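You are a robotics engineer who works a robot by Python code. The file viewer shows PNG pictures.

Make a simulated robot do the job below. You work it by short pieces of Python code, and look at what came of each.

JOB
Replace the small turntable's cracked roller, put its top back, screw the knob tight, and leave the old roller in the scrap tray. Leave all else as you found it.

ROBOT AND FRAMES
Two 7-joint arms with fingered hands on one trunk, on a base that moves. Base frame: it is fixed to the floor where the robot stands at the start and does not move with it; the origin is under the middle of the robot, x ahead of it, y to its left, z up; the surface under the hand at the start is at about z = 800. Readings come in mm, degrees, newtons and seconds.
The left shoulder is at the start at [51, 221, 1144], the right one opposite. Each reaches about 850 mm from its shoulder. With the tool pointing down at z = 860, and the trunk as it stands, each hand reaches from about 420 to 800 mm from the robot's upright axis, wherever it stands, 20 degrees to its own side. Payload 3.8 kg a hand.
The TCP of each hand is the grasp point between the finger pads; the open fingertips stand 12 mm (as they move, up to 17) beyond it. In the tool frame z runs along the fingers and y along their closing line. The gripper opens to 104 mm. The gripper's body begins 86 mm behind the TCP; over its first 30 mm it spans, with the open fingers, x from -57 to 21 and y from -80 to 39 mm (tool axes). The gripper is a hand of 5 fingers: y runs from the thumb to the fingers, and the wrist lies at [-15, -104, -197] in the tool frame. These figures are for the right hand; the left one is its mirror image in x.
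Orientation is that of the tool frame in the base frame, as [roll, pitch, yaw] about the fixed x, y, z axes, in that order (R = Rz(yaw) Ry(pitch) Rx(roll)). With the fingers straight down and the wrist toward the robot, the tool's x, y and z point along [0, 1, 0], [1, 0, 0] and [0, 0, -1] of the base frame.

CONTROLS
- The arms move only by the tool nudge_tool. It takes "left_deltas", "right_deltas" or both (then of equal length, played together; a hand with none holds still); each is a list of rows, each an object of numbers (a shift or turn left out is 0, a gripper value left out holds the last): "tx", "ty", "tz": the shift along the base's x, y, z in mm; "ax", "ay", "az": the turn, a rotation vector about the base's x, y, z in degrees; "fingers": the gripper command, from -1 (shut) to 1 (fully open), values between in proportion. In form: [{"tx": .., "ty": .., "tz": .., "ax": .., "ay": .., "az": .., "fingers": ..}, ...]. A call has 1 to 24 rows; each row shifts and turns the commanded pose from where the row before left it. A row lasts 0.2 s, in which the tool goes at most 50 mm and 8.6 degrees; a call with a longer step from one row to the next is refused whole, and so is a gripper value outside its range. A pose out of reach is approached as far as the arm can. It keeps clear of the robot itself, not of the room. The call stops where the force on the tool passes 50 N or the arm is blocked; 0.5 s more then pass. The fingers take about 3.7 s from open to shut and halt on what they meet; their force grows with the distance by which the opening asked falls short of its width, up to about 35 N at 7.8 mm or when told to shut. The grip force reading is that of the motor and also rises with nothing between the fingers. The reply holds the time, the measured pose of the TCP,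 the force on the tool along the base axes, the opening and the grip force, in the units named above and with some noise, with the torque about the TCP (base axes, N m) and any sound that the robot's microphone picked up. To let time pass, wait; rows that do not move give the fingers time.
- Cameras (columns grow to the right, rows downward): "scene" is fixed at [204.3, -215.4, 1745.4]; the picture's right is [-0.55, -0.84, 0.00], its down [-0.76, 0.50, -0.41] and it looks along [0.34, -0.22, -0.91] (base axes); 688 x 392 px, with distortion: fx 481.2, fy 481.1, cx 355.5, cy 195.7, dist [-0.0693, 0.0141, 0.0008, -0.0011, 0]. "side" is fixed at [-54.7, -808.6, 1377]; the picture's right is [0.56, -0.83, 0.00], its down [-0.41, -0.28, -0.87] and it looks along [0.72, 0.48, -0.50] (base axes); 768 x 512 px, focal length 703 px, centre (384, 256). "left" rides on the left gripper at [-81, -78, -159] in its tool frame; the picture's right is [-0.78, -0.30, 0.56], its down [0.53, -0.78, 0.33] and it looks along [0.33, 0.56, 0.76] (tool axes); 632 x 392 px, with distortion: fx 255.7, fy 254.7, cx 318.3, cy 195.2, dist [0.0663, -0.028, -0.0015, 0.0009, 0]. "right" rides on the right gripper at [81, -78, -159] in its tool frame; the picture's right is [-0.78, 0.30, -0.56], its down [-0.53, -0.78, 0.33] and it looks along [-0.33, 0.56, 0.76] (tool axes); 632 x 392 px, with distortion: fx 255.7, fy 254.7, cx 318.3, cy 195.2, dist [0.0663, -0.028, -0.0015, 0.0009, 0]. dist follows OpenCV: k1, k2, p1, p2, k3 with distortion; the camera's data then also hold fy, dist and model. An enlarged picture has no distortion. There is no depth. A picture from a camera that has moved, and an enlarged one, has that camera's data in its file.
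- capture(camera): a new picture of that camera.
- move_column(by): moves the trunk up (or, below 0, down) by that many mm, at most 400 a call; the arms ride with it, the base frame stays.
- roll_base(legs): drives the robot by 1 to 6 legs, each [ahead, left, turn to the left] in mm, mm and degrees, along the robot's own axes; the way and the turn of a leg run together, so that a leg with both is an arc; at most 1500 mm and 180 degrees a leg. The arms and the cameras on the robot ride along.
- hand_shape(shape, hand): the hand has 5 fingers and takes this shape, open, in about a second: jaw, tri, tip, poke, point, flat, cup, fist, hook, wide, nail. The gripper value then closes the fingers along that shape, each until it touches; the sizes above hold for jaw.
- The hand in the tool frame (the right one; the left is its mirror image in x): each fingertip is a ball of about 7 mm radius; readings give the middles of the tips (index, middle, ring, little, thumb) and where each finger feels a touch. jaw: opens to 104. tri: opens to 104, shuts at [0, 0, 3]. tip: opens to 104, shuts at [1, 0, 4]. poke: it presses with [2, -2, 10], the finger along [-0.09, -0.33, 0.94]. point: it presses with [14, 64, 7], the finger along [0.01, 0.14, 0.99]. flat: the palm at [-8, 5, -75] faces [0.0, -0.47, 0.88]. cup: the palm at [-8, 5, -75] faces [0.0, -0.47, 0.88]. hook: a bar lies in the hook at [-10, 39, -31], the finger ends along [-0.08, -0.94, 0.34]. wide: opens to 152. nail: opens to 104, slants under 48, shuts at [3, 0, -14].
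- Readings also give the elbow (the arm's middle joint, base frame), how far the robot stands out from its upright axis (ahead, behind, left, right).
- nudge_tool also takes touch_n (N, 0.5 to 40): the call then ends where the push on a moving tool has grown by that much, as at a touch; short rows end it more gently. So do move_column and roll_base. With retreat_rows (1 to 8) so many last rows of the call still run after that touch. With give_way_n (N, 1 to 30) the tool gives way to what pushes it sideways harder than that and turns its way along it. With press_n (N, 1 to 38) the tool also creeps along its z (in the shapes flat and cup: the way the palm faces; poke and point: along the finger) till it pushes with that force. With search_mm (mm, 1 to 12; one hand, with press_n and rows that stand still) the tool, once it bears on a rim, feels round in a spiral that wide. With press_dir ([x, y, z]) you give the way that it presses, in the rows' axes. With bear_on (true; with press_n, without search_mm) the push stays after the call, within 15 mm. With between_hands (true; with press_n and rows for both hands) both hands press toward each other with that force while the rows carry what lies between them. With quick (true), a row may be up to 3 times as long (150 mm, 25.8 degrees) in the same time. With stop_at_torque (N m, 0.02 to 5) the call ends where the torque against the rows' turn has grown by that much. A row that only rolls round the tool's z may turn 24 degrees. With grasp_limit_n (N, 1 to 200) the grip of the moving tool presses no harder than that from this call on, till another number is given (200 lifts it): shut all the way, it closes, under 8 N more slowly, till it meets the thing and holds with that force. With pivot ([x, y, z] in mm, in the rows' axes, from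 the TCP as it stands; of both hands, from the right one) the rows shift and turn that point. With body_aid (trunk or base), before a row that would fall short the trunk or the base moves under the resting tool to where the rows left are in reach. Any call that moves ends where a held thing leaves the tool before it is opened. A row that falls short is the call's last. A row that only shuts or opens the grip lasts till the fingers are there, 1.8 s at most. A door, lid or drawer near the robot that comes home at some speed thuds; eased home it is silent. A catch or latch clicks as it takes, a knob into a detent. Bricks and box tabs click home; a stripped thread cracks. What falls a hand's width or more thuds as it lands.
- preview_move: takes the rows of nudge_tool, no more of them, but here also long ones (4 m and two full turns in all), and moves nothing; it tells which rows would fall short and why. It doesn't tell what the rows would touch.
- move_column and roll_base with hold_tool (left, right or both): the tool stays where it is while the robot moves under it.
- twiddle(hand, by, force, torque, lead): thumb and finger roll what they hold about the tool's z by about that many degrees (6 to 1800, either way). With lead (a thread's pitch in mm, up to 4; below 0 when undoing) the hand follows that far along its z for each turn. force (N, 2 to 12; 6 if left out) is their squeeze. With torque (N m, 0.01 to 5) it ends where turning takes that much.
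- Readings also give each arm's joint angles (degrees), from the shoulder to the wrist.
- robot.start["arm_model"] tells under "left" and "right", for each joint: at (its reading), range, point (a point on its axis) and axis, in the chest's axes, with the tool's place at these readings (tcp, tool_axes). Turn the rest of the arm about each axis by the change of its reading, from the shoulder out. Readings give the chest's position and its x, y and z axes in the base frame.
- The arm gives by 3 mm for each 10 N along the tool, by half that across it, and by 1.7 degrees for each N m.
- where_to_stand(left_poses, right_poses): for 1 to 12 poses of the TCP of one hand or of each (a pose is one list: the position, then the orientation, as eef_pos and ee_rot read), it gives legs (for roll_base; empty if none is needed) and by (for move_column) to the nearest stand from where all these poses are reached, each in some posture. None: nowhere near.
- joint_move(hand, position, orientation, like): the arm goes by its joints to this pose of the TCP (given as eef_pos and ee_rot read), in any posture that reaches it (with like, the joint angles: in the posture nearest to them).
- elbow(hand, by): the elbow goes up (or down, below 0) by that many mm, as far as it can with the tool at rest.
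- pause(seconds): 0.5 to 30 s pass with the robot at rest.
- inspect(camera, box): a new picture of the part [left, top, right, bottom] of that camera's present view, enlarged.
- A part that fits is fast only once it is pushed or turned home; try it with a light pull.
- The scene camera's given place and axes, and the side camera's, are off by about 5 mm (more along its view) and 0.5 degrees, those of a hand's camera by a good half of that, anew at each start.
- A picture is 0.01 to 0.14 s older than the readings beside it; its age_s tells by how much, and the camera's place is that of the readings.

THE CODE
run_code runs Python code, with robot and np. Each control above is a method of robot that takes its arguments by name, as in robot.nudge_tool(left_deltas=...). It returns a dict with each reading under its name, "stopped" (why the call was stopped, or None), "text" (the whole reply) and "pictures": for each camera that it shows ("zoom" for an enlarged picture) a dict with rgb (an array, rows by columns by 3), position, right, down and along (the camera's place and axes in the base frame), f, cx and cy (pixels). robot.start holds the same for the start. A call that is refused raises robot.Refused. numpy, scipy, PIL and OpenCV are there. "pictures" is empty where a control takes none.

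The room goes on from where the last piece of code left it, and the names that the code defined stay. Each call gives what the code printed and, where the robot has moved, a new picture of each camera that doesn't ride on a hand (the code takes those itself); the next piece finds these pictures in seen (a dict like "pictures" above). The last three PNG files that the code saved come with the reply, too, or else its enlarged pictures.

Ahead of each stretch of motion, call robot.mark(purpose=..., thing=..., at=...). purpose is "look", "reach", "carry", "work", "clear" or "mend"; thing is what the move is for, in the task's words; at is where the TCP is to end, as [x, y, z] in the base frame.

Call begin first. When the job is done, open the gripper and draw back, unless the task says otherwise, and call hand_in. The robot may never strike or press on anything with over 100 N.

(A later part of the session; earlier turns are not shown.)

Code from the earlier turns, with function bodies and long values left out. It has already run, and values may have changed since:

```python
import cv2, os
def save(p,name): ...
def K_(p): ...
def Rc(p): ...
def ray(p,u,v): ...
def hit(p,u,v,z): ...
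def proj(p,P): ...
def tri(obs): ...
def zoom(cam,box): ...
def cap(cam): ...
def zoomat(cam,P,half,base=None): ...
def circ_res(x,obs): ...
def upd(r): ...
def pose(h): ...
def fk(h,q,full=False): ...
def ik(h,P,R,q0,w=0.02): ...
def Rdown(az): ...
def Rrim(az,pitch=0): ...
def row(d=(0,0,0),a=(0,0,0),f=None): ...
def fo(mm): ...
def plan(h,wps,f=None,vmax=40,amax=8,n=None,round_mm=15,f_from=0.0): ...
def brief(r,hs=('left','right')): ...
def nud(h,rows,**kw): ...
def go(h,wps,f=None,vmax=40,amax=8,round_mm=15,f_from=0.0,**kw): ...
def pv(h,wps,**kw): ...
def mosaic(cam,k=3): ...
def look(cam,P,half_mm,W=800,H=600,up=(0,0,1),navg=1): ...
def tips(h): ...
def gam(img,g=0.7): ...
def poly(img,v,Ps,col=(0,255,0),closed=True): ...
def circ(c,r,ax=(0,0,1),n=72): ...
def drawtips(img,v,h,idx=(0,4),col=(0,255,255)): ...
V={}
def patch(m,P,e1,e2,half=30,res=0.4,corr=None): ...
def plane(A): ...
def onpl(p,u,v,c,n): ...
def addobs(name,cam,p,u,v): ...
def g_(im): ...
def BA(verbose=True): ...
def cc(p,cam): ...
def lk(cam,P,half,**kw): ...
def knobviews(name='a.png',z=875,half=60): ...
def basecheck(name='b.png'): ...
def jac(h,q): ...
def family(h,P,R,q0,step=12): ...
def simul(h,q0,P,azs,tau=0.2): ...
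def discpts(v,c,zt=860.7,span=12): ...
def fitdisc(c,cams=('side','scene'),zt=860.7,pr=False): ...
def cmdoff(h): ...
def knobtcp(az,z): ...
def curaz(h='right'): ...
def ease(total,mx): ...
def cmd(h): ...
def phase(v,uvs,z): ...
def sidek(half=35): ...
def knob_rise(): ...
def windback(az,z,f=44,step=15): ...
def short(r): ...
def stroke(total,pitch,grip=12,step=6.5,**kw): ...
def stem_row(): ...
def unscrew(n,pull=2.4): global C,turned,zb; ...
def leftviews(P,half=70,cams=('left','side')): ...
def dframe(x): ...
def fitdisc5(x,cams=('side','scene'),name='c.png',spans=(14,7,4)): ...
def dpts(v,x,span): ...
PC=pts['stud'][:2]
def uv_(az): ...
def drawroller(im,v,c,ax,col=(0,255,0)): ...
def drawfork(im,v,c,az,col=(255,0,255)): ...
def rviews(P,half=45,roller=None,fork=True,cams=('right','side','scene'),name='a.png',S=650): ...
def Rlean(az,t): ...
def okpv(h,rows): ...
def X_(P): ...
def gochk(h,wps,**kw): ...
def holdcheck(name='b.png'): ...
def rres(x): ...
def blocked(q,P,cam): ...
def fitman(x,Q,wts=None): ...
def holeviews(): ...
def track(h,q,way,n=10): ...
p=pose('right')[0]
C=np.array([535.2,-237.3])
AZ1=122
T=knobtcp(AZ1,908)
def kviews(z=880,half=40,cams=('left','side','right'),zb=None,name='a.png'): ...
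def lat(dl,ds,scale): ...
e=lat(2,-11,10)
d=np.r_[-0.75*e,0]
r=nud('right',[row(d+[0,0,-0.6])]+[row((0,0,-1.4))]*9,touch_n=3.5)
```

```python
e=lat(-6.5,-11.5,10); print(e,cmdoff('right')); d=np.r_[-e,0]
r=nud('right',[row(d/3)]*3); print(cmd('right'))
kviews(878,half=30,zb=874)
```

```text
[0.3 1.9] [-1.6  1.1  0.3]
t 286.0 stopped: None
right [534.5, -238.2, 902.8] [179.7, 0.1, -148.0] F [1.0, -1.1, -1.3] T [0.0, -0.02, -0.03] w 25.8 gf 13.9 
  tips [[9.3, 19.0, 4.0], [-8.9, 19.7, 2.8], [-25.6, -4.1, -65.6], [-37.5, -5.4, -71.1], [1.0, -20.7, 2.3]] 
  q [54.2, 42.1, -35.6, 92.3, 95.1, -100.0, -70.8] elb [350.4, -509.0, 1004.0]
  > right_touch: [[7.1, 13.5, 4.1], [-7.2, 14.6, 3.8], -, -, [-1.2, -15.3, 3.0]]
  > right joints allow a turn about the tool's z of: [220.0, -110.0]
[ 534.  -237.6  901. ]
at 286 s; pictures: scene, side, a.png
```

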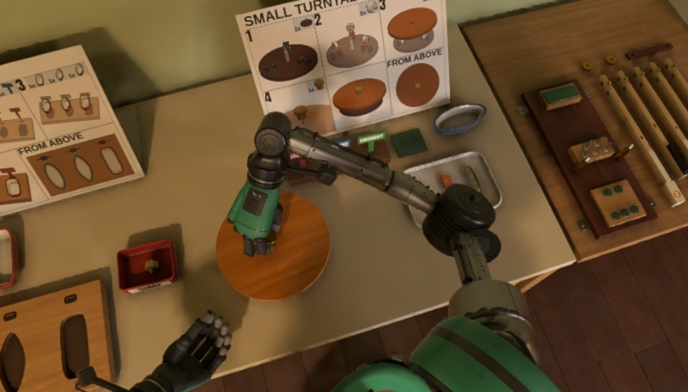

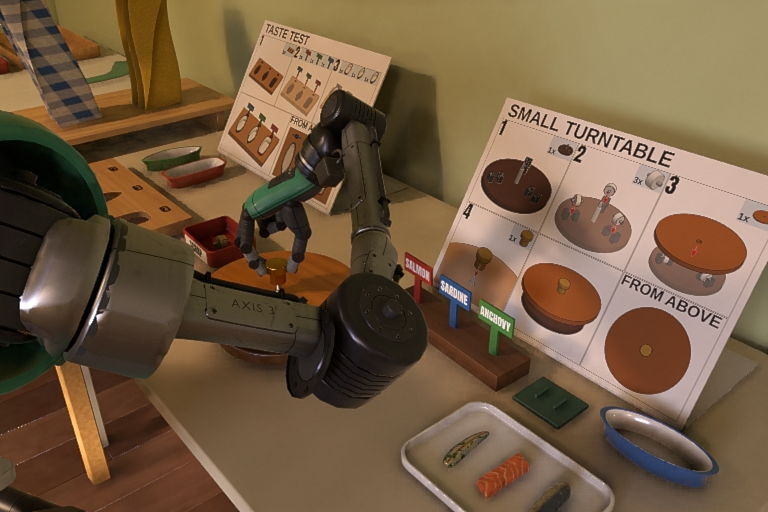

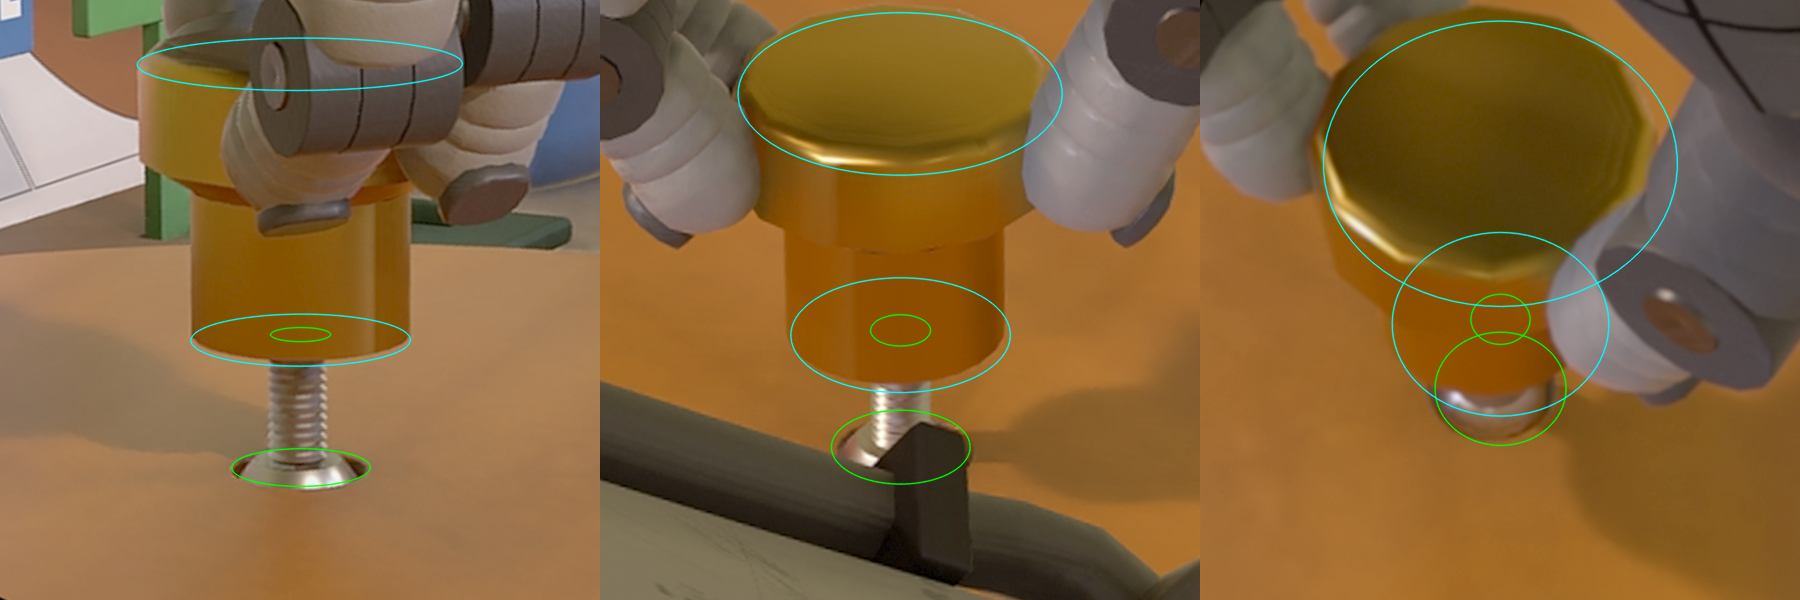

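```python
r=nud('right',[row((0.35,-0.7,-0.6))]+[row((0,0,-1.3))]*8+[row(),row()],touch_n=6); print(cmd('right'))
kviews(878,half=30,zb=866)
```

```text
t 288.4 stopped: None
right [534.1, -237.7, 891.8] [179.7, 0.1, -148.1] F [1.8, 0.0, 2.9] T [-0.02, 0.0, -0.01] w 26.4 gf 14.2 
  tips [[9.3, 18.3, 3.3], [-9.8, 19.1, 2.9], [-25.6, -4.1, -65.6], [-37.5, -5.4, -71.1], [1.0, -20.7, 2.3]] 
  q [53.2, 42.1, -35.8, 92.0, 94.5, -99.1, -71.7] elb [342.1, -510.5, 1004.0]
  > left_mean force: [-0.09, -0.19, -0.24]
  > right_mean force: [1.57, -1.45, 2.6]
  > right_touch: [[7.0, 13.7, 3.5], [-7.2, 15.2, 4.1], -, -, [-1.0, -14.6, 3.1]]
  > right joints allow a turn about the tool's z of: [220.0, -110.0]
[ 534.1 -238.3  890.1]
at 288 s; pictures: scene, side, a.png
```

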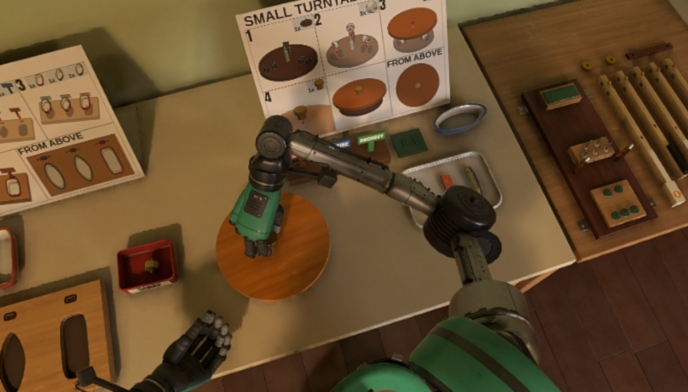

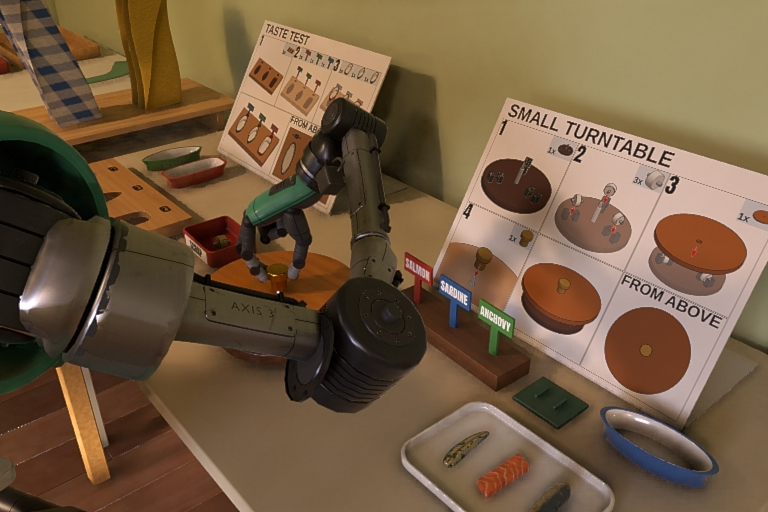

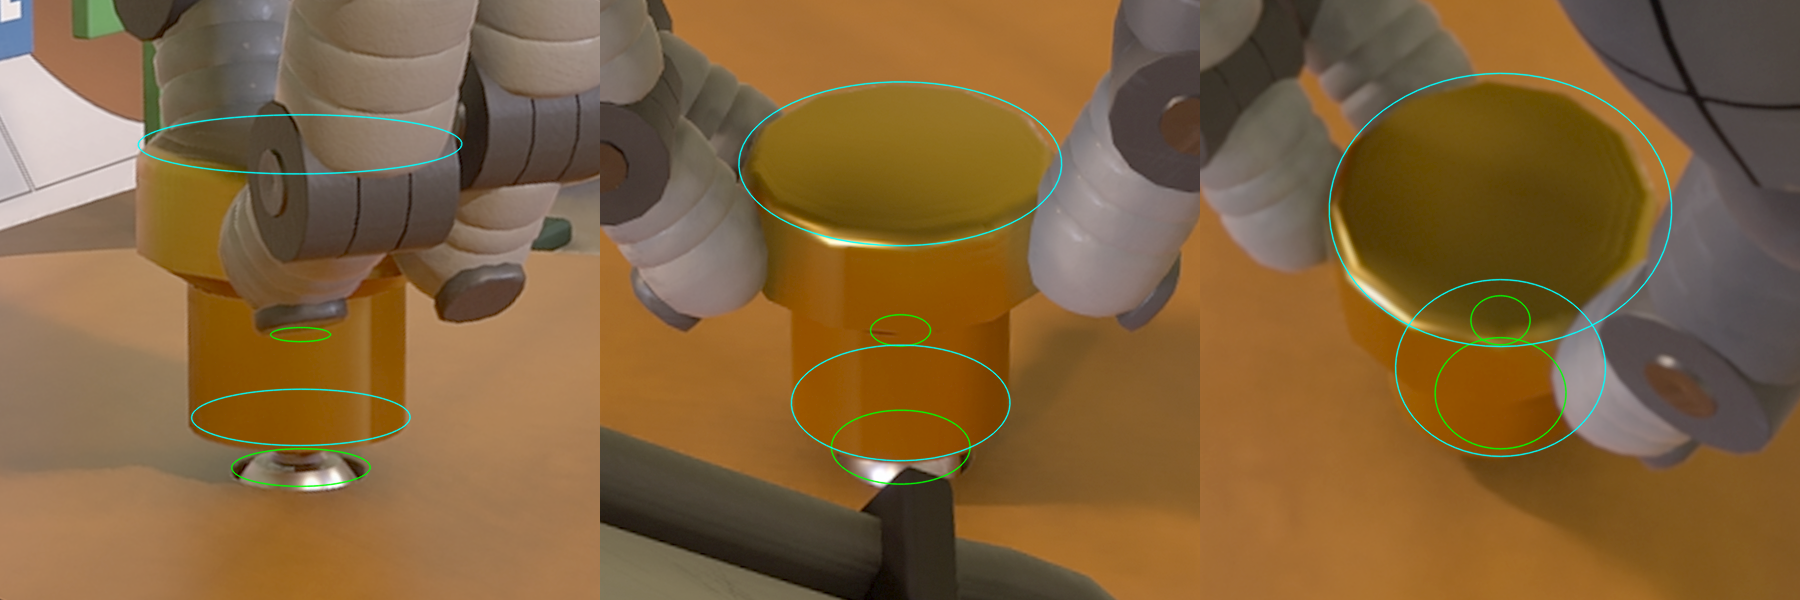

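```python
b=cap('left'); u,v=proj(cc(b,'left'),[535.2,-237.3,872])[0]; LBOX=[u-40,v-28,u+40,v+28]
z=zoom('left',LBOX); vv=look('left',[535.2,-237.3,872],26,W=520,H=460); LH=K_(vv)@Rc(vv).T@Rc(z)@np.linalg.inv(K_(z))
def lfix(): return gam(cv2.warpPerspective(np.mean([zoom('left',LBOX)['rgb'] for _ in range(2)],0).astype(np.uint8),LH,(520,460),flags=cv2.INTER_CUBIC),0.6)
C=np.array([534.8,-237.5]); OFF=np.array([0.1,-0.8,0]); SEQ=[lfix()]; screwed=0
robot.mark(purpose='work',thing='knob',at=[C[0],C[1],888])
pc=cmd('right'); w=ease(-127,6.5); rows=[row((0,0,a/360*1.0),(0,0,a)) for a in w]; ok,t=okpv('right',rows); assert ok,t
r=nud('right',rows,pivot=[0.5*(C[0]-pc[0]),0.5*(C[1]-pc[1]),0],stop_at_torque=0.15); screwed+=122-curaz()
SEQ.append(lfix()); save(np.hstack(SEQ),'a.png'); print(fitdisc(C,('scene',),pr=True),fitdisc(C,('right',),pr=True))
```

```text
t 293.0 stopped: None
right [535.0, -235.7, 892.3] [179.6, -0.2, 84.9] F [0.5, 4.1, 2.5] T [0.01, 0.04, 0.02] w 26.2 gf 14.0 
  tips [[8.2, 19.2, 3.2], [-7.8, 20.5, 2.9], [-25.6, -4.1, -65.6], [-37.5, -5.4, -71.1], [1.1, -20.4, 2.9]] 
  q [37.4, 42.0, -36.2, 128.5, 21.1, -102.0, 62.7] elb [302.5, -519.5, 955.3]
  > right_touch: [[7.3, 14.2, 4.7], [-6.4, 14.6, 3.4], -, -, [0.0, -16.1, 2.7]]
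  > right joints allow a turn about the tool's z of: [20.0, -240.0]
[100] [ 536.9 -238.2  108.6] 0.3399494602368165
[60] [ 534.5 -237.2  108.4] 0.12637559495274786
[ 536.9 -238.2] [ 534.5 -237.2]
at 293 s; pictures: scene, side, a.png
```

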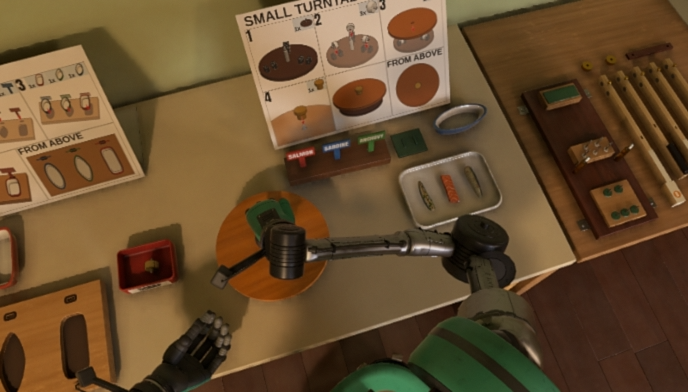

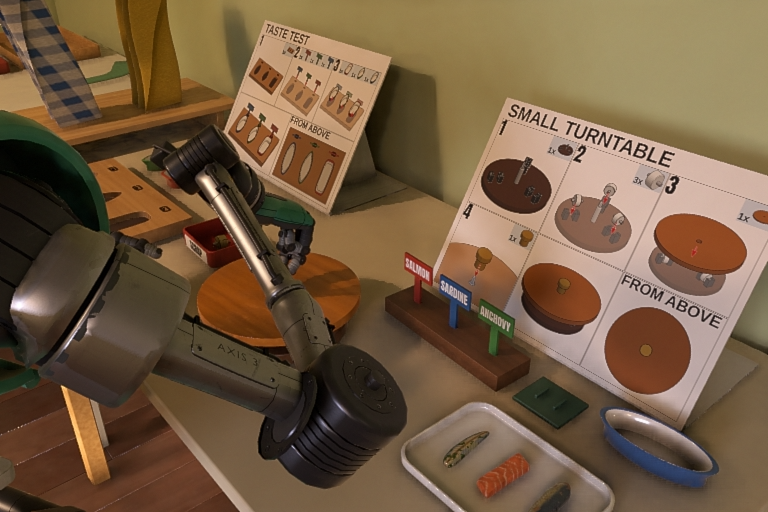

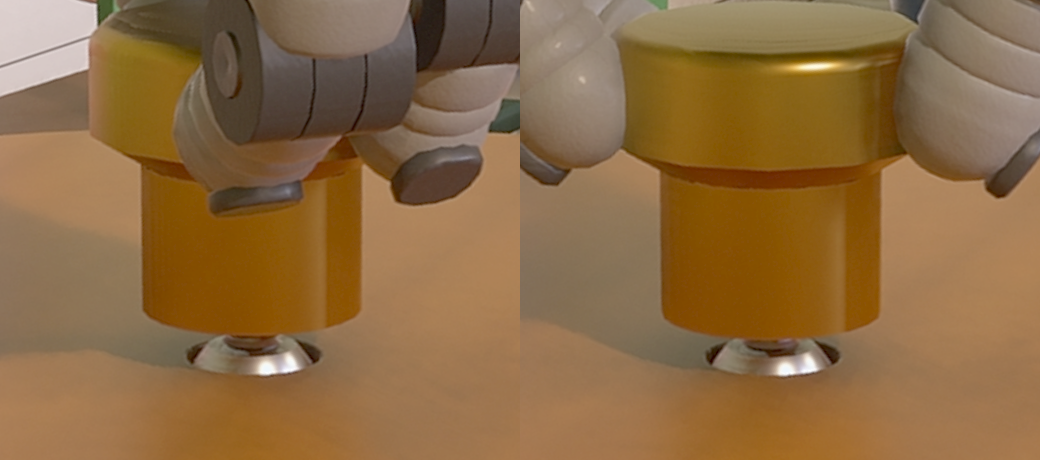

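```python
C=np.array([534.9,-237.0]); OFF=np.array([0.1,-0.4,0]); CS0=fitdisc(C,('scene',)); C00=C.copy()
def screw(n):
    global screwed,C
    for i in range(n):
        zc=891.9-screwed/360
        da=131-curaz(); w=ease(da,14); d=knobtcp(131,zc)-cmd('right'); rows=[row(f=fo(46))]+[row(d*a/da,(0,0,a)) for a in w]
        ok,t=okpv('right',rows); assert ok,t
        r=upd(robot.nudge_tool(right_deltas=rows)); assert not r['stopped'],r['stopped']
        a0=curaz(); pc=cmd('right'); w=ease(-136,6.5); dz=w/360; dz[:4]-=0.15
        rows=[row(f=-1)]+[row((0,0,z),(0,0,a)) for a,z in zip(w,dz)]
        ok,t=okpv('right',rows); assert ok,t
        r=upd(robot.nudge_tool(right_deltas=rows,pivot=[C[0]-pc[0],C[1]-pc[1],0],grasp_limit_n=16,stop_at_torque=0.15)); short(r)
        screwed+=a0-curaz(); SEQ.append(lfix()); sh=fitdisc(C,('scene',))-CS0; print('   screwed',round(screwed),'shift',sh,'elbow',r['right_elbow'])
        if r['stopped'] or r['right_grip_width']<17 or np.linalg.norm(C00+sh-C)>2: return False
        C=C00+sh
    return True
screw(5)
save(np.hstack([s[:,100:420] for s in SEQ[-5:]]),'a.png')
```

```text
303.9 None [536.7, -235.5, 891.5] -4.9 F [1.2, -0.9, 0.2] T [-0.05, -0.03, 0.04] w 22.3 [[5.8, 13.0, 3.9], [-7.4, 12.2, 4.0], None, None, [0.2, -16.6, 2.8]] []
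   screwed 263 shift [-0. -0.] elbow [301.0, -519.0, 961.0]
314.1 None [535.1, -236.2, 891.4] -5.2 F [1.5, -1.1, 0.6] T [0.01, -0.02, 0.04] w 22.2 [[7.6, 13.1, 3.7], [-6.4, 13.6, 4.5], None, None, [-1.3, -15.6, 3.2]] []
   screwed 400 shift [ 0. -0.] elbow [306.8, -523.5, 964.6]
324.1 None [536.9, -236.8, 890.3] -4.9 F [1.1, 3.7, -0.7] T [0.01, -0.07, 0.03] w 20.6 [[6.9, 11.7, 5.3], [-7.6, 11.9, 4.1], None, None, [0.0, -18.3, 3.0]] []
   screwed 536 shift [ 0. -0.] elbow [306.9, -527.3, 968.8]
334.1 None [534.7, -237.5, 891.9] -5.3 F [2.1, -0.2, 3.4] T [-0.01, 0.0, 0.05] w 21.7 [[5.6, 14.3, 3.7], [-6.9, 13.7, 4.8], None, None, [2.3, -14.7, 3.1]] []
   screwed 672 shift [ 0. -0.] elbow [309.1, -526.7, 976.7]
344.4 None [535.4, -237.9, 890.5] -5.0 F [1.1, 3.1, 0.1] T [0.03, -0.03, 0.03] w 21.4 [[5.7, 14.0, 4.9], [-7.6, 13.0, 4.0], None, None, [-0.3, -16.0, 3.1]] []
   screwed 809 shift [ 0.  -0.1] elbow [311.4, -531.3, 979.2]
at 344 s; pictures: scene, side, a.png
```

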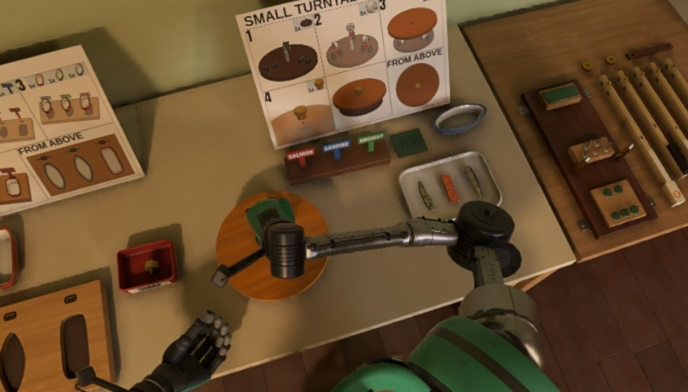

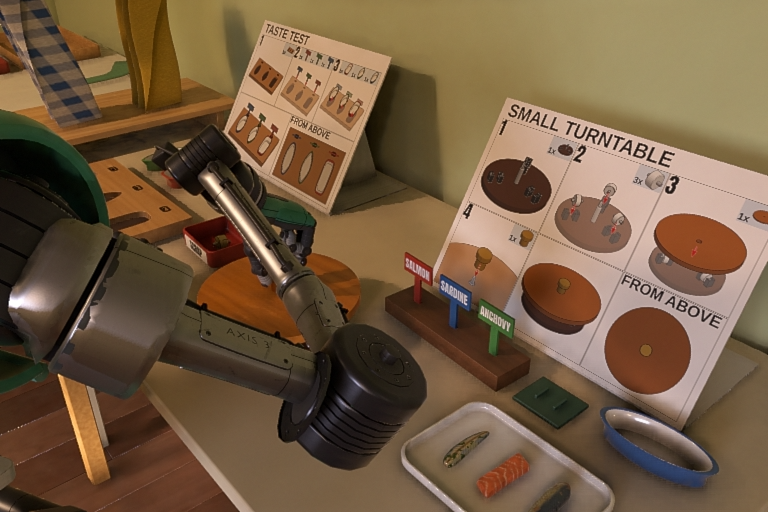

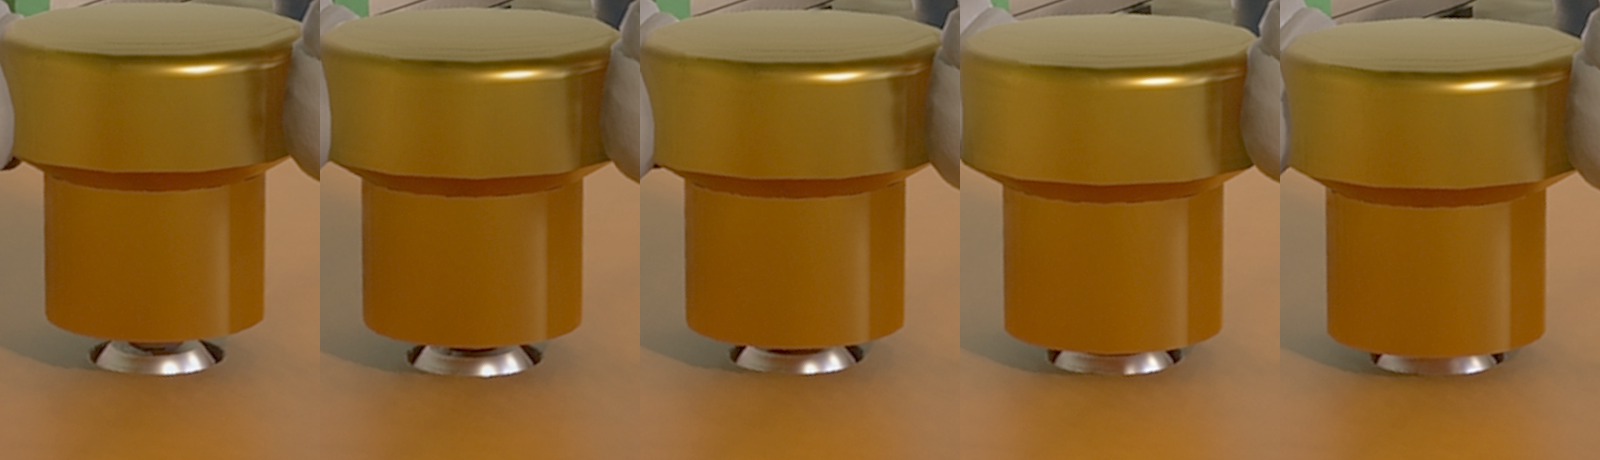

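```python
C00=C00+[0.3,0.3]; C=C00.copy()
FB=proj(cc(cap('left'),'left'),[np.r_[PC,825]+78*uv_(58)])[0]; FBOX=[FB[0]-32,FB[1]-20,FB[0]+32,FB[1]+20]; F0=zoom('left',FBOX)['rgb']
screw(5)
save(np.hstack([s[:,100:420] for s in SEQ[-5:]]),'a.png'); save(gam(np.hstack([F0,zoom('left',FBOX)['rgb']]),0.45),'b.png')
```

```text
354.8 None [537.2, -237.3, 889.4] -4.8 F [2.5, -1.5, 0.5] T [0.05, -0.03, 0.04] w 22.2 [[7.3, 12.8, 4.2], [-7.9, 12.6, 4.0], None, None, [0.5, -15.7, 3.4]] []
   screwed 945 shift [-0.  -0.1] elbow [313.1, -532.2, 984.6]
364.6 None [535.6, -236.2, 888.2] -5.2 F [3.6, 1.7, 0.3] T [0.01, -0.05, 0.04] w 19.3 [[6.9, 12.7, 4.4], [-6.9, 13.7, 3.6], None, None, [-0.3, -15.4, 3.5]] []
   screwed 1081 shift [-0.  -0.1] elbow [314.7, -533.7, 985.5]
374.6 None [536.5, -238.0, 889.5] -5.0 F [-0.3, -1.3, 3.2] T [-0.02, 0.0, 0.01] w 23.6 [[8.1, 13.6, 4.4], [-7.7, 12.0, 3.7], None, None, [-0.6, -15.9, 2.9]] []
   screwed 1217 shift [-0. -0.] elbow [316.7, -535.2, 989.6]
384.6 None [534.2, -236.6, 889.0] -5.1 F [1.5, -2.6, -0.1] T [0.01, -0.05, 0.07] w 23.1 [[7.1, 14.1, 3.9], [-6.3, 13.9, 3.8], None, None, [-0.3, -15.5, 3.2]] []
   screwed 1353 shift [ 0.  -0.1] elbow [317.7, -539.1, 991.7]
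393.5 stopped in row 16 (right hand): the torque grew by the amount asked; the commanded pose is now the measured one [537.4, -236.9, 886.4] 42.2 F [0.5, 1.6, 1.3] T [0.0, 0.0, 0.15] w 23.0 [[7.2, 13.2, 3.4], [-6.2, 15.7, 4.2], None, None, [-2.9, -14.8, 3.4]] []
   screwed 1442 shift [ 2.6 -0. ] elbow [289.7, -592.1, 1038.3]
at 394 s; pictures: scene, side, a.png, b.png
```

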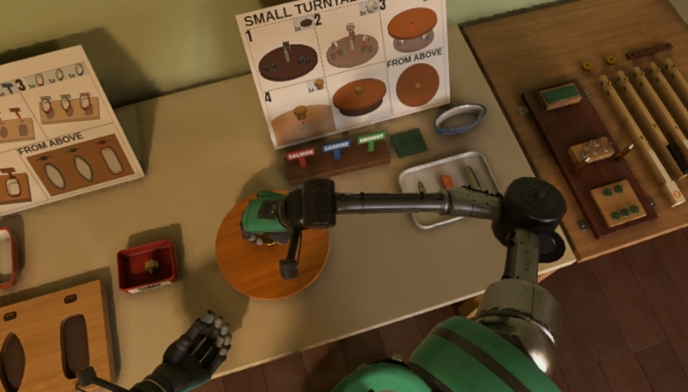

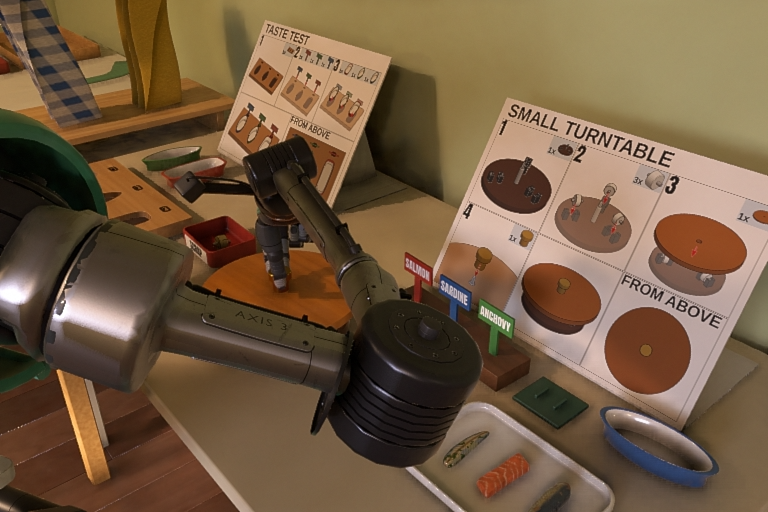

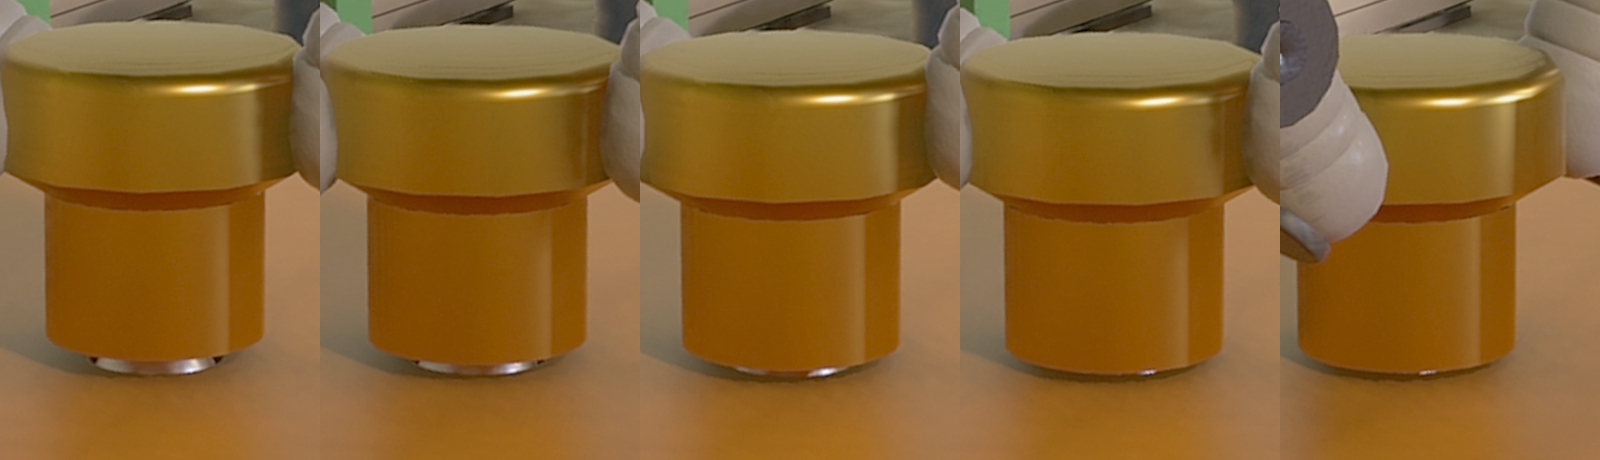

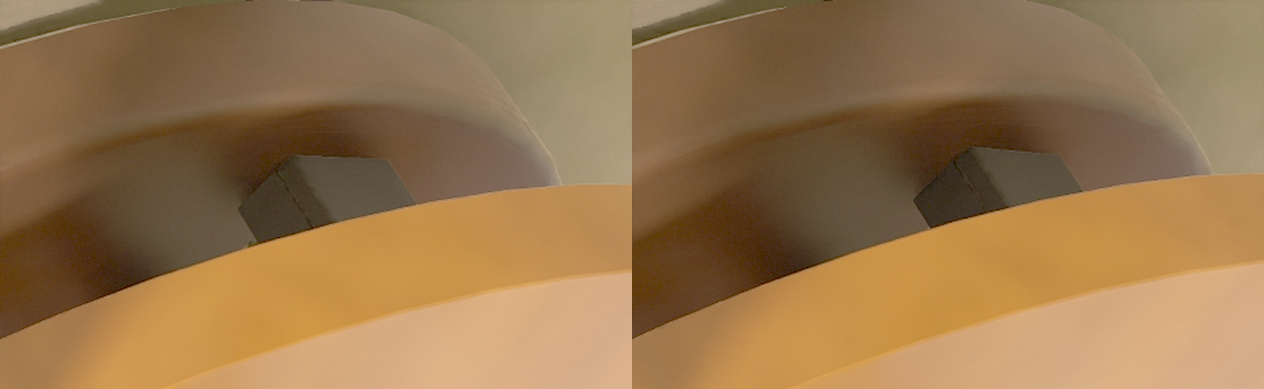

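```python
C=C00+[2.6,0]
def kphase(name):
    v=lk('right',[C[0],C[1],889],26,W=520,H=460,navg=3,up=(1,0,0)); 
    g=(np.arange(460)-230)/10; G=(np.r_[C,889.3]+g[None,:,None]*np.array([0,-1,0])+g[:,None,None]*np.array([-1,0,0])).reshape(-1,3); uv=proj(v,G).reshape(460,460,2).astype(np.float32)
    return gam(cv2.remap(v['rgb'],uv[...,0],uv[...,1],cv2.INTER_CUBIC),0.6)
k0=kphase(0); F1=zoom('left',FBOX)['rgb']
r=nud('right',[row(f=-1)],grasp_limit_n=33)
r=nud('right',[row()]*3,press_n=11)
t0=r['right_ft_torque'][2]; pc=cmd('right'); a0=curaz()
r=nud('right',[row(a=(0,0,-2.0))]*18,pivot=(Rdown(a0).apply([0,-0.3,0])).tolist(),press_n=11,stop_at_torque=float(max(0.1,0.44-t0)))
print('turned',a0-curaz(),'shift',fitdisc(C,('scene',))-CS0)
SEQ.append(lfix()); save(np.hstack([k0,kphase(1),SEQ[-1]]),'a.png'); F2=zoom('left',FBOX)['rgb']; save(gam(np.hstack([F1,F2]),0.45),'b.png')
```

```text
t 394.3 stopped: None
right [538.4, -237.7, 887.8] [179.5, -0.1, 132.1] F [3.7, 0.0, 2.8] T [-0.05, 0.05, -0.01] w 18.4 gf 33.0 
  tips [[10.1, 15.6, 4.6], [-4.4, 18.3, 4.4], [-25.1, -5.7, -65.1], [-36.6, -5.4, -69.7], [-0.3, -19.9, 3.5]] 
  q [43.8, 63.4, -41.5, 124.2, 57.8, -64.2, 21.4] elb [291.2, -592.3, 1040.1]
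  > left_mean force: [0.17, 0.13, -0.07]
  > right_mean force: [1.75, 0.57, 0.43]
  > right_touch: [[8.0, 12.5, 5.2], [-2.8, 15.5, 3.5], -, -, [0.0, -15.2, 2.4]]
  > right joints allow a turn about the tool's z of: [70.0, -190.0]
t 395.3 stopped: None
right [538.8, -237.3, 887.3] [179.2, 0.0, 132.1] F [2.8, -3.2, 11.5] T [-0.05, 0.05, 0.06] w 18.2 gf 32.7 
  tips [[10.1, 15.6, 4.6], [-2.9, 18.6, 2.3], [-25.1, -5.2, -66.1], [-36.6, -5.2, -71.7], [0.8, -21.1, 3.2]] 
  q [43.6, 63.3, -41.6, 124.0, 57.3, -64.0, 21.4] elb [288.5, -591.1, 1039.4]
  > left_mean force: [-0.17, -0.11, 0.05]
  > right_mean force: [2.7, -1.94, 8.28]
  > right_touch: [[7.6, 12.3, 4.3], [-1.6, 15.5, 4.4], -, -, [-0.3, -15.7, 3.0]]
  > right joints allow a turn about the tool's z of: [70.0, -190.0]
t 400.5 stopped: stopped in row 14 (right hand): the torque grew by the amount asked; the commanded pose is now the measured one
right [538.2, -235.0, 887.9] [178.9, -0.2, 108.3] F [1.2, 0.5, 0.8] T [0.01, -0.07, 0.41] w 17.2 gf 32.7 
  tips [[9.5, 14.5, 3.7], [-6.7, 19.4, 3.8], [-25.1, -5.2, -66.1], [-36.6, -5.2, -71.7], [-1.3, -19.8, 2.4]] 
  q [42.8, 57.6, -42.6, 128.7, 38.4, -78.6, 49.9] elb [294.9, -573.8, 1015.1]
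  > right_touch: [[8.2, 12.4, 4.7], [-5.2, 14.5, 3.8], -, -, [-0.7, -15.0, 3.3]]
  > right joints allow a turn about the tool's z of: [110.0, -220.0]
  > stopped in row 14 (right hand): the torque grew by the amount asked; the commanded pose is now the measured one
turned 23.803840188377205 shift [ 2.7 -0.2]
at 400 s; pictures: scene, side, a.png, b.png
```

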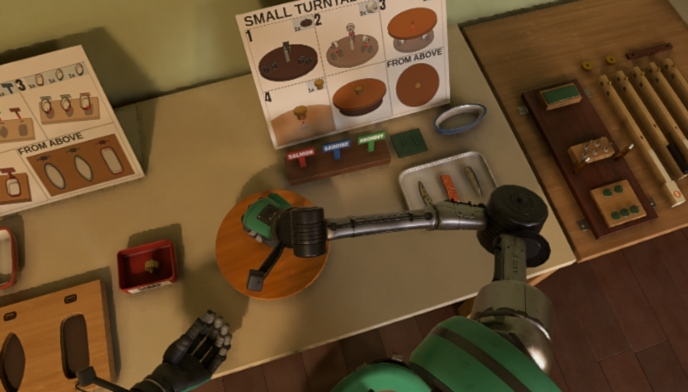

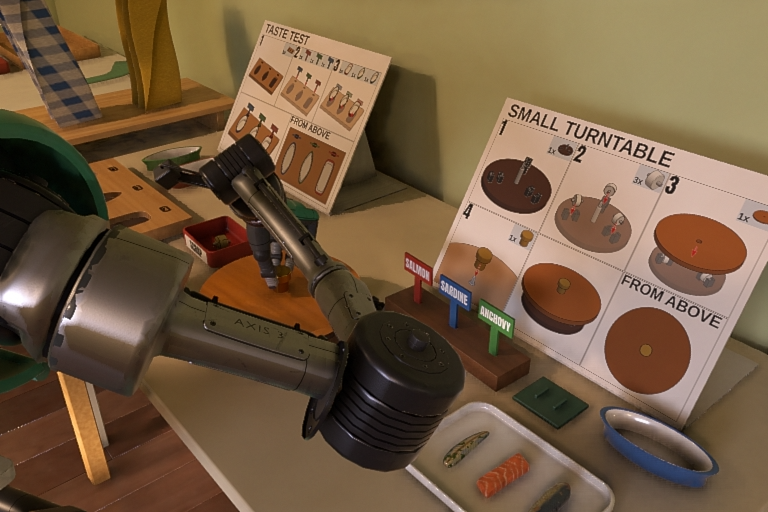

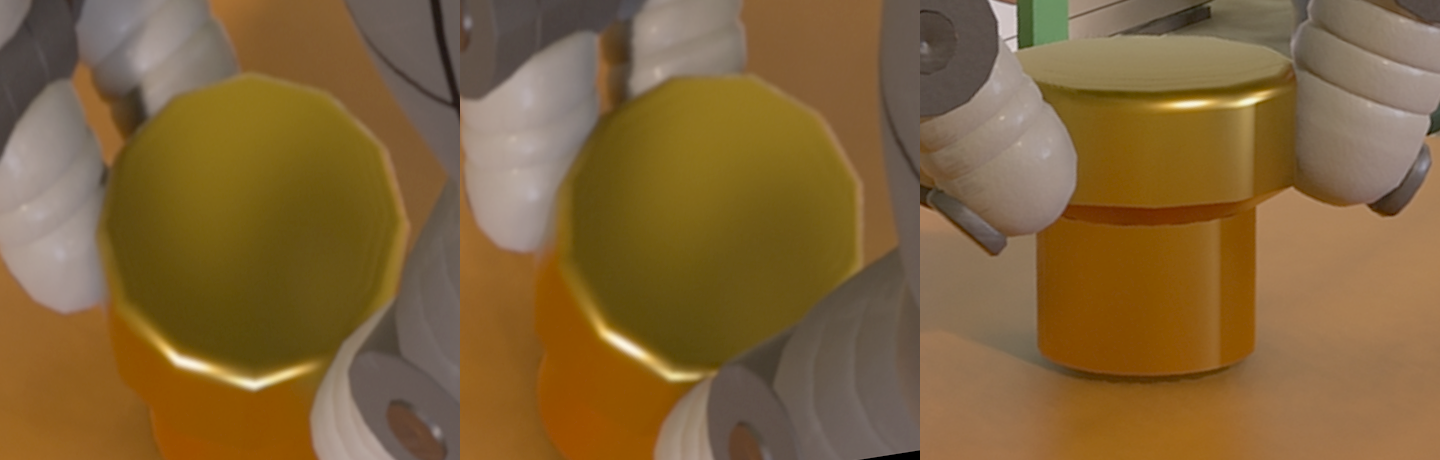

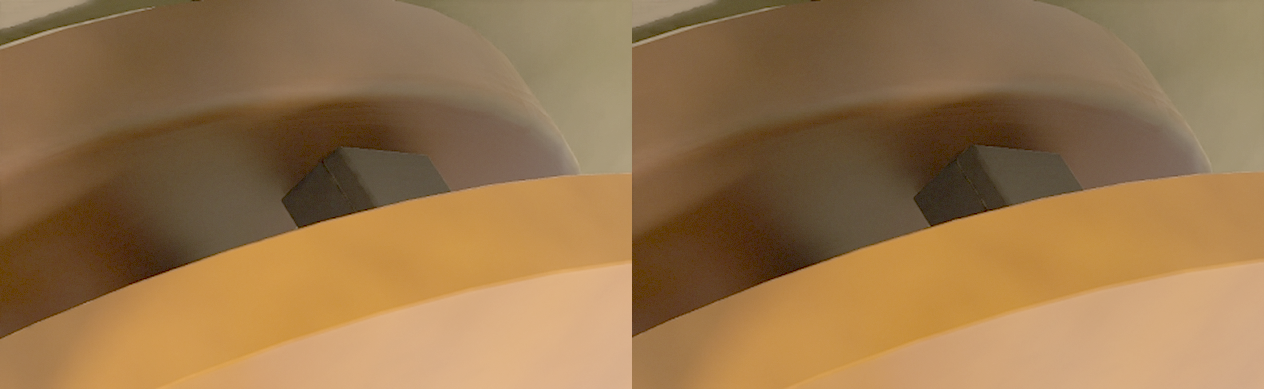

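```python
k0=kphase(0); a0=curaz()
r=nud('right',[row((0,0,-0.5 if i<4 else 0),(0,0,-1.2)) for i in range(8)],pivot=(Rdown(a0).apply([0,-0.3,0])).tolist(),stop_at_torque=0.11)
print('turned',a0-curaz(),'shift',fitdisc(C,('scene',))-CS0)
SEQ.append(lfix()); save(np.hstack([k0,kphase(1),SEQ[-1]]),'a.png'); F3=zoom('left',FBOX)['rgb']; save(gam(np.hstack([F2,F3]),0.45),'b.png')
```

```text
t 402.3 stopped: stopped in row 4 (right hand): the held thing left the tool; the commanded pose is now the measured one
right [542.9, -235.8, 885.9] [179.1, -0.1, 102.6] F [4.4, 0.9, 0.5] T [-0.02, 0.02, 0.01] w 2.9 gf 32.1 
  tips [[7.1, 3.1, 2.1], [-8.7, -3.8, -2.6], [-25.1, -5.2, -66.1], [-36.6, -5.2, -71.7], [16.9, 7.5, -5.8]] 
  q [43.3, 55.3, -43.2, 128.1, 35.0, -82.9, 54.7] elb [301.8, -564.4, 1010.4]
  > right_touch: [-, [-5.9, -8.3, 2.5], -, -, -]
  > right joints allow a turn about the tool's z of: [40.0, -220.0]
  > stopped in row 4 (right hand): the held thing left the tool; the commanded pose is now the measured one
turned 5.697730736357238 shift [-16.9  -8. ]
at 402 s; pictures: scene, side, a.png, b.png
```

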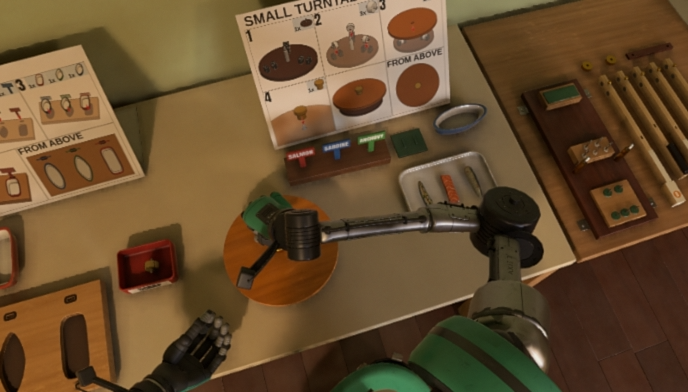

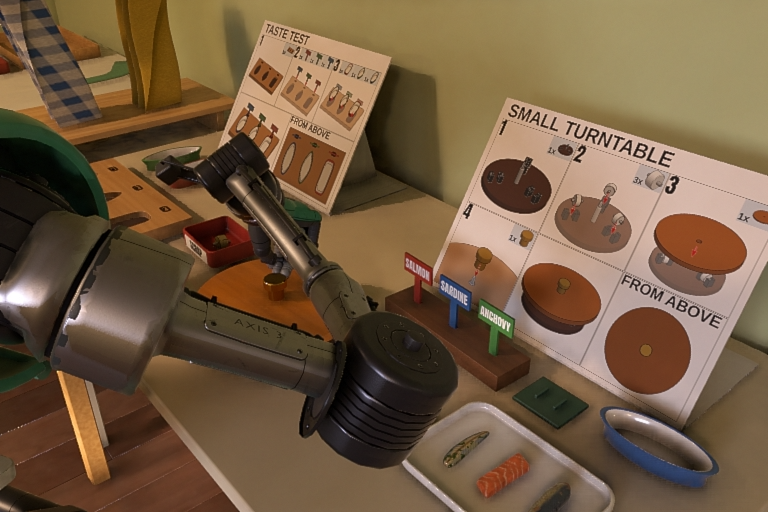

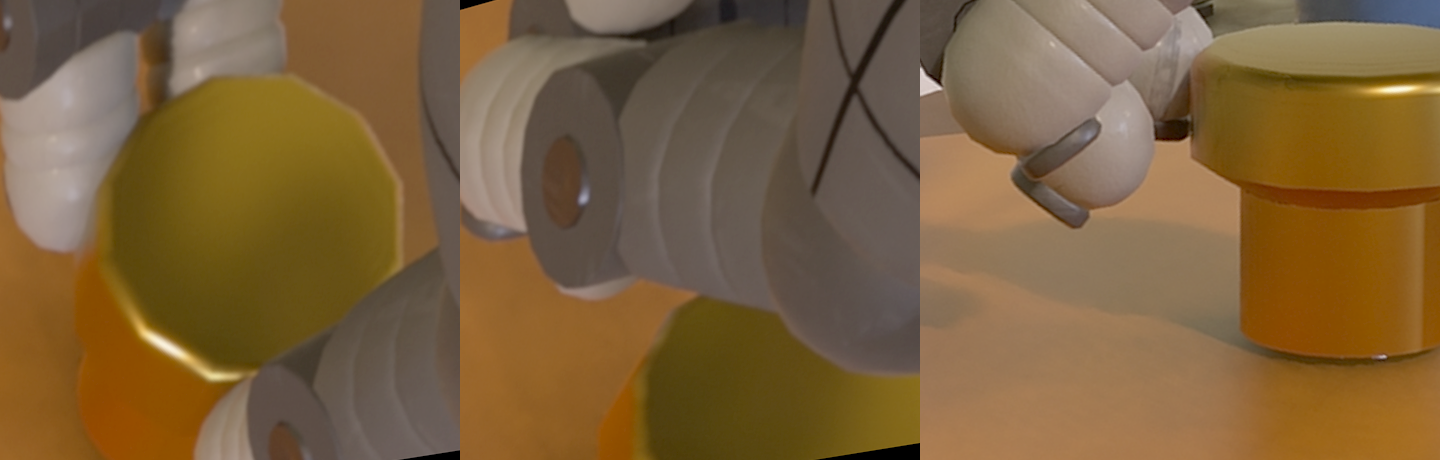

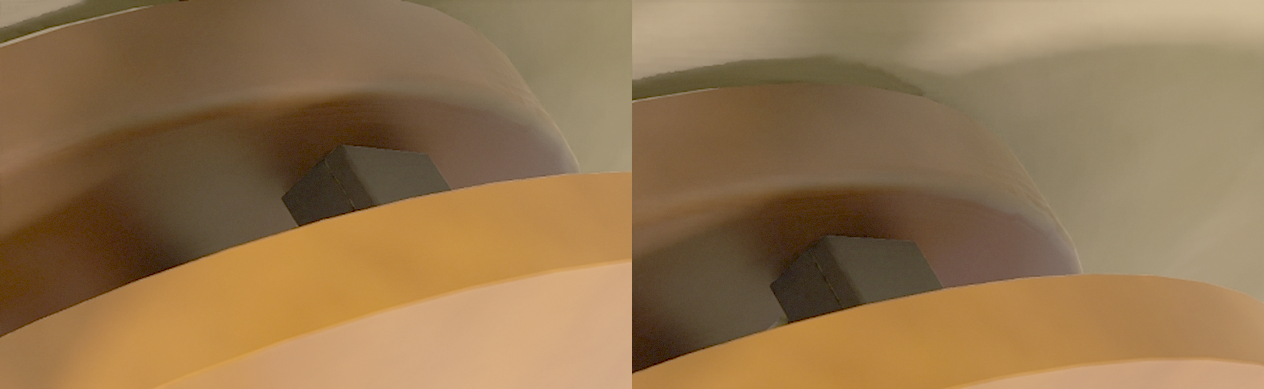

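```python
robot.mark(purpose='mend',thing='knob',at=[548,-234,925])
rows=[row((1.5,0.4,0)),row((1.5,0.5,0)),row((1.5,0.6,1)),row((0.5,0.3,4)),row((0,0,8)),row((0,0,12)),row((0,0,14),f=fo(60)),row(f=fo(60))]
ok,t=okpv('right',rows); assert ok,t
r=nud('right',rows)
XD=fitdisc5([518.5,-245.5,860.7,0,0],cams=('scene','right'))
Cold=C.copy(); C=XD[:2].copy()
vr=lk('right',[C[0],C[1],888],30,W=600,H=600,navg=3); vl=lk('left',[C[0],C[1],845],115,W=1100,H=600,navg=3); save(gam(np.hstack([vr['rgb'],vl['rgb']]),0.55),'a.png')
ZF=cc(zoom('left',FBOX),'left'); save(gam(np.hstack([F2,ZF['rgb']]),0.45),'b.png')
```

```text
t 404.5 stopped: None
right [545.0, -232.9, 924.5] [179.1, 0.0, 102.7] F [-0.1, -0.4, 0.7] T [0.02, 0.0, 0.0] w 60.9 gf 0.1 
  tips [[7.4, 37.3, 5.3], [-8.8, 36.9, 3.9], [-24.7, -7.3, -54.5], [-35.9, -8.3, -61.3], [-0.2, -39.2, 2.1]] 
  q [47.8, 53.7, -40.8, 128.5, 39.4, -88.2, 53.2] elb [314.2, -556.0, 1016.3]
  > right joints allow a turn about the tool's z of: [110.0, -220.0]
disc [ 519.  -245.5  861.8    0.2   -0.6] [80, 61] 0.29 far side up by -0.0 deg; +x(tool) side up by -0.6
at 404 s; pictures: scene, side, c.png, a.png, b.png
```

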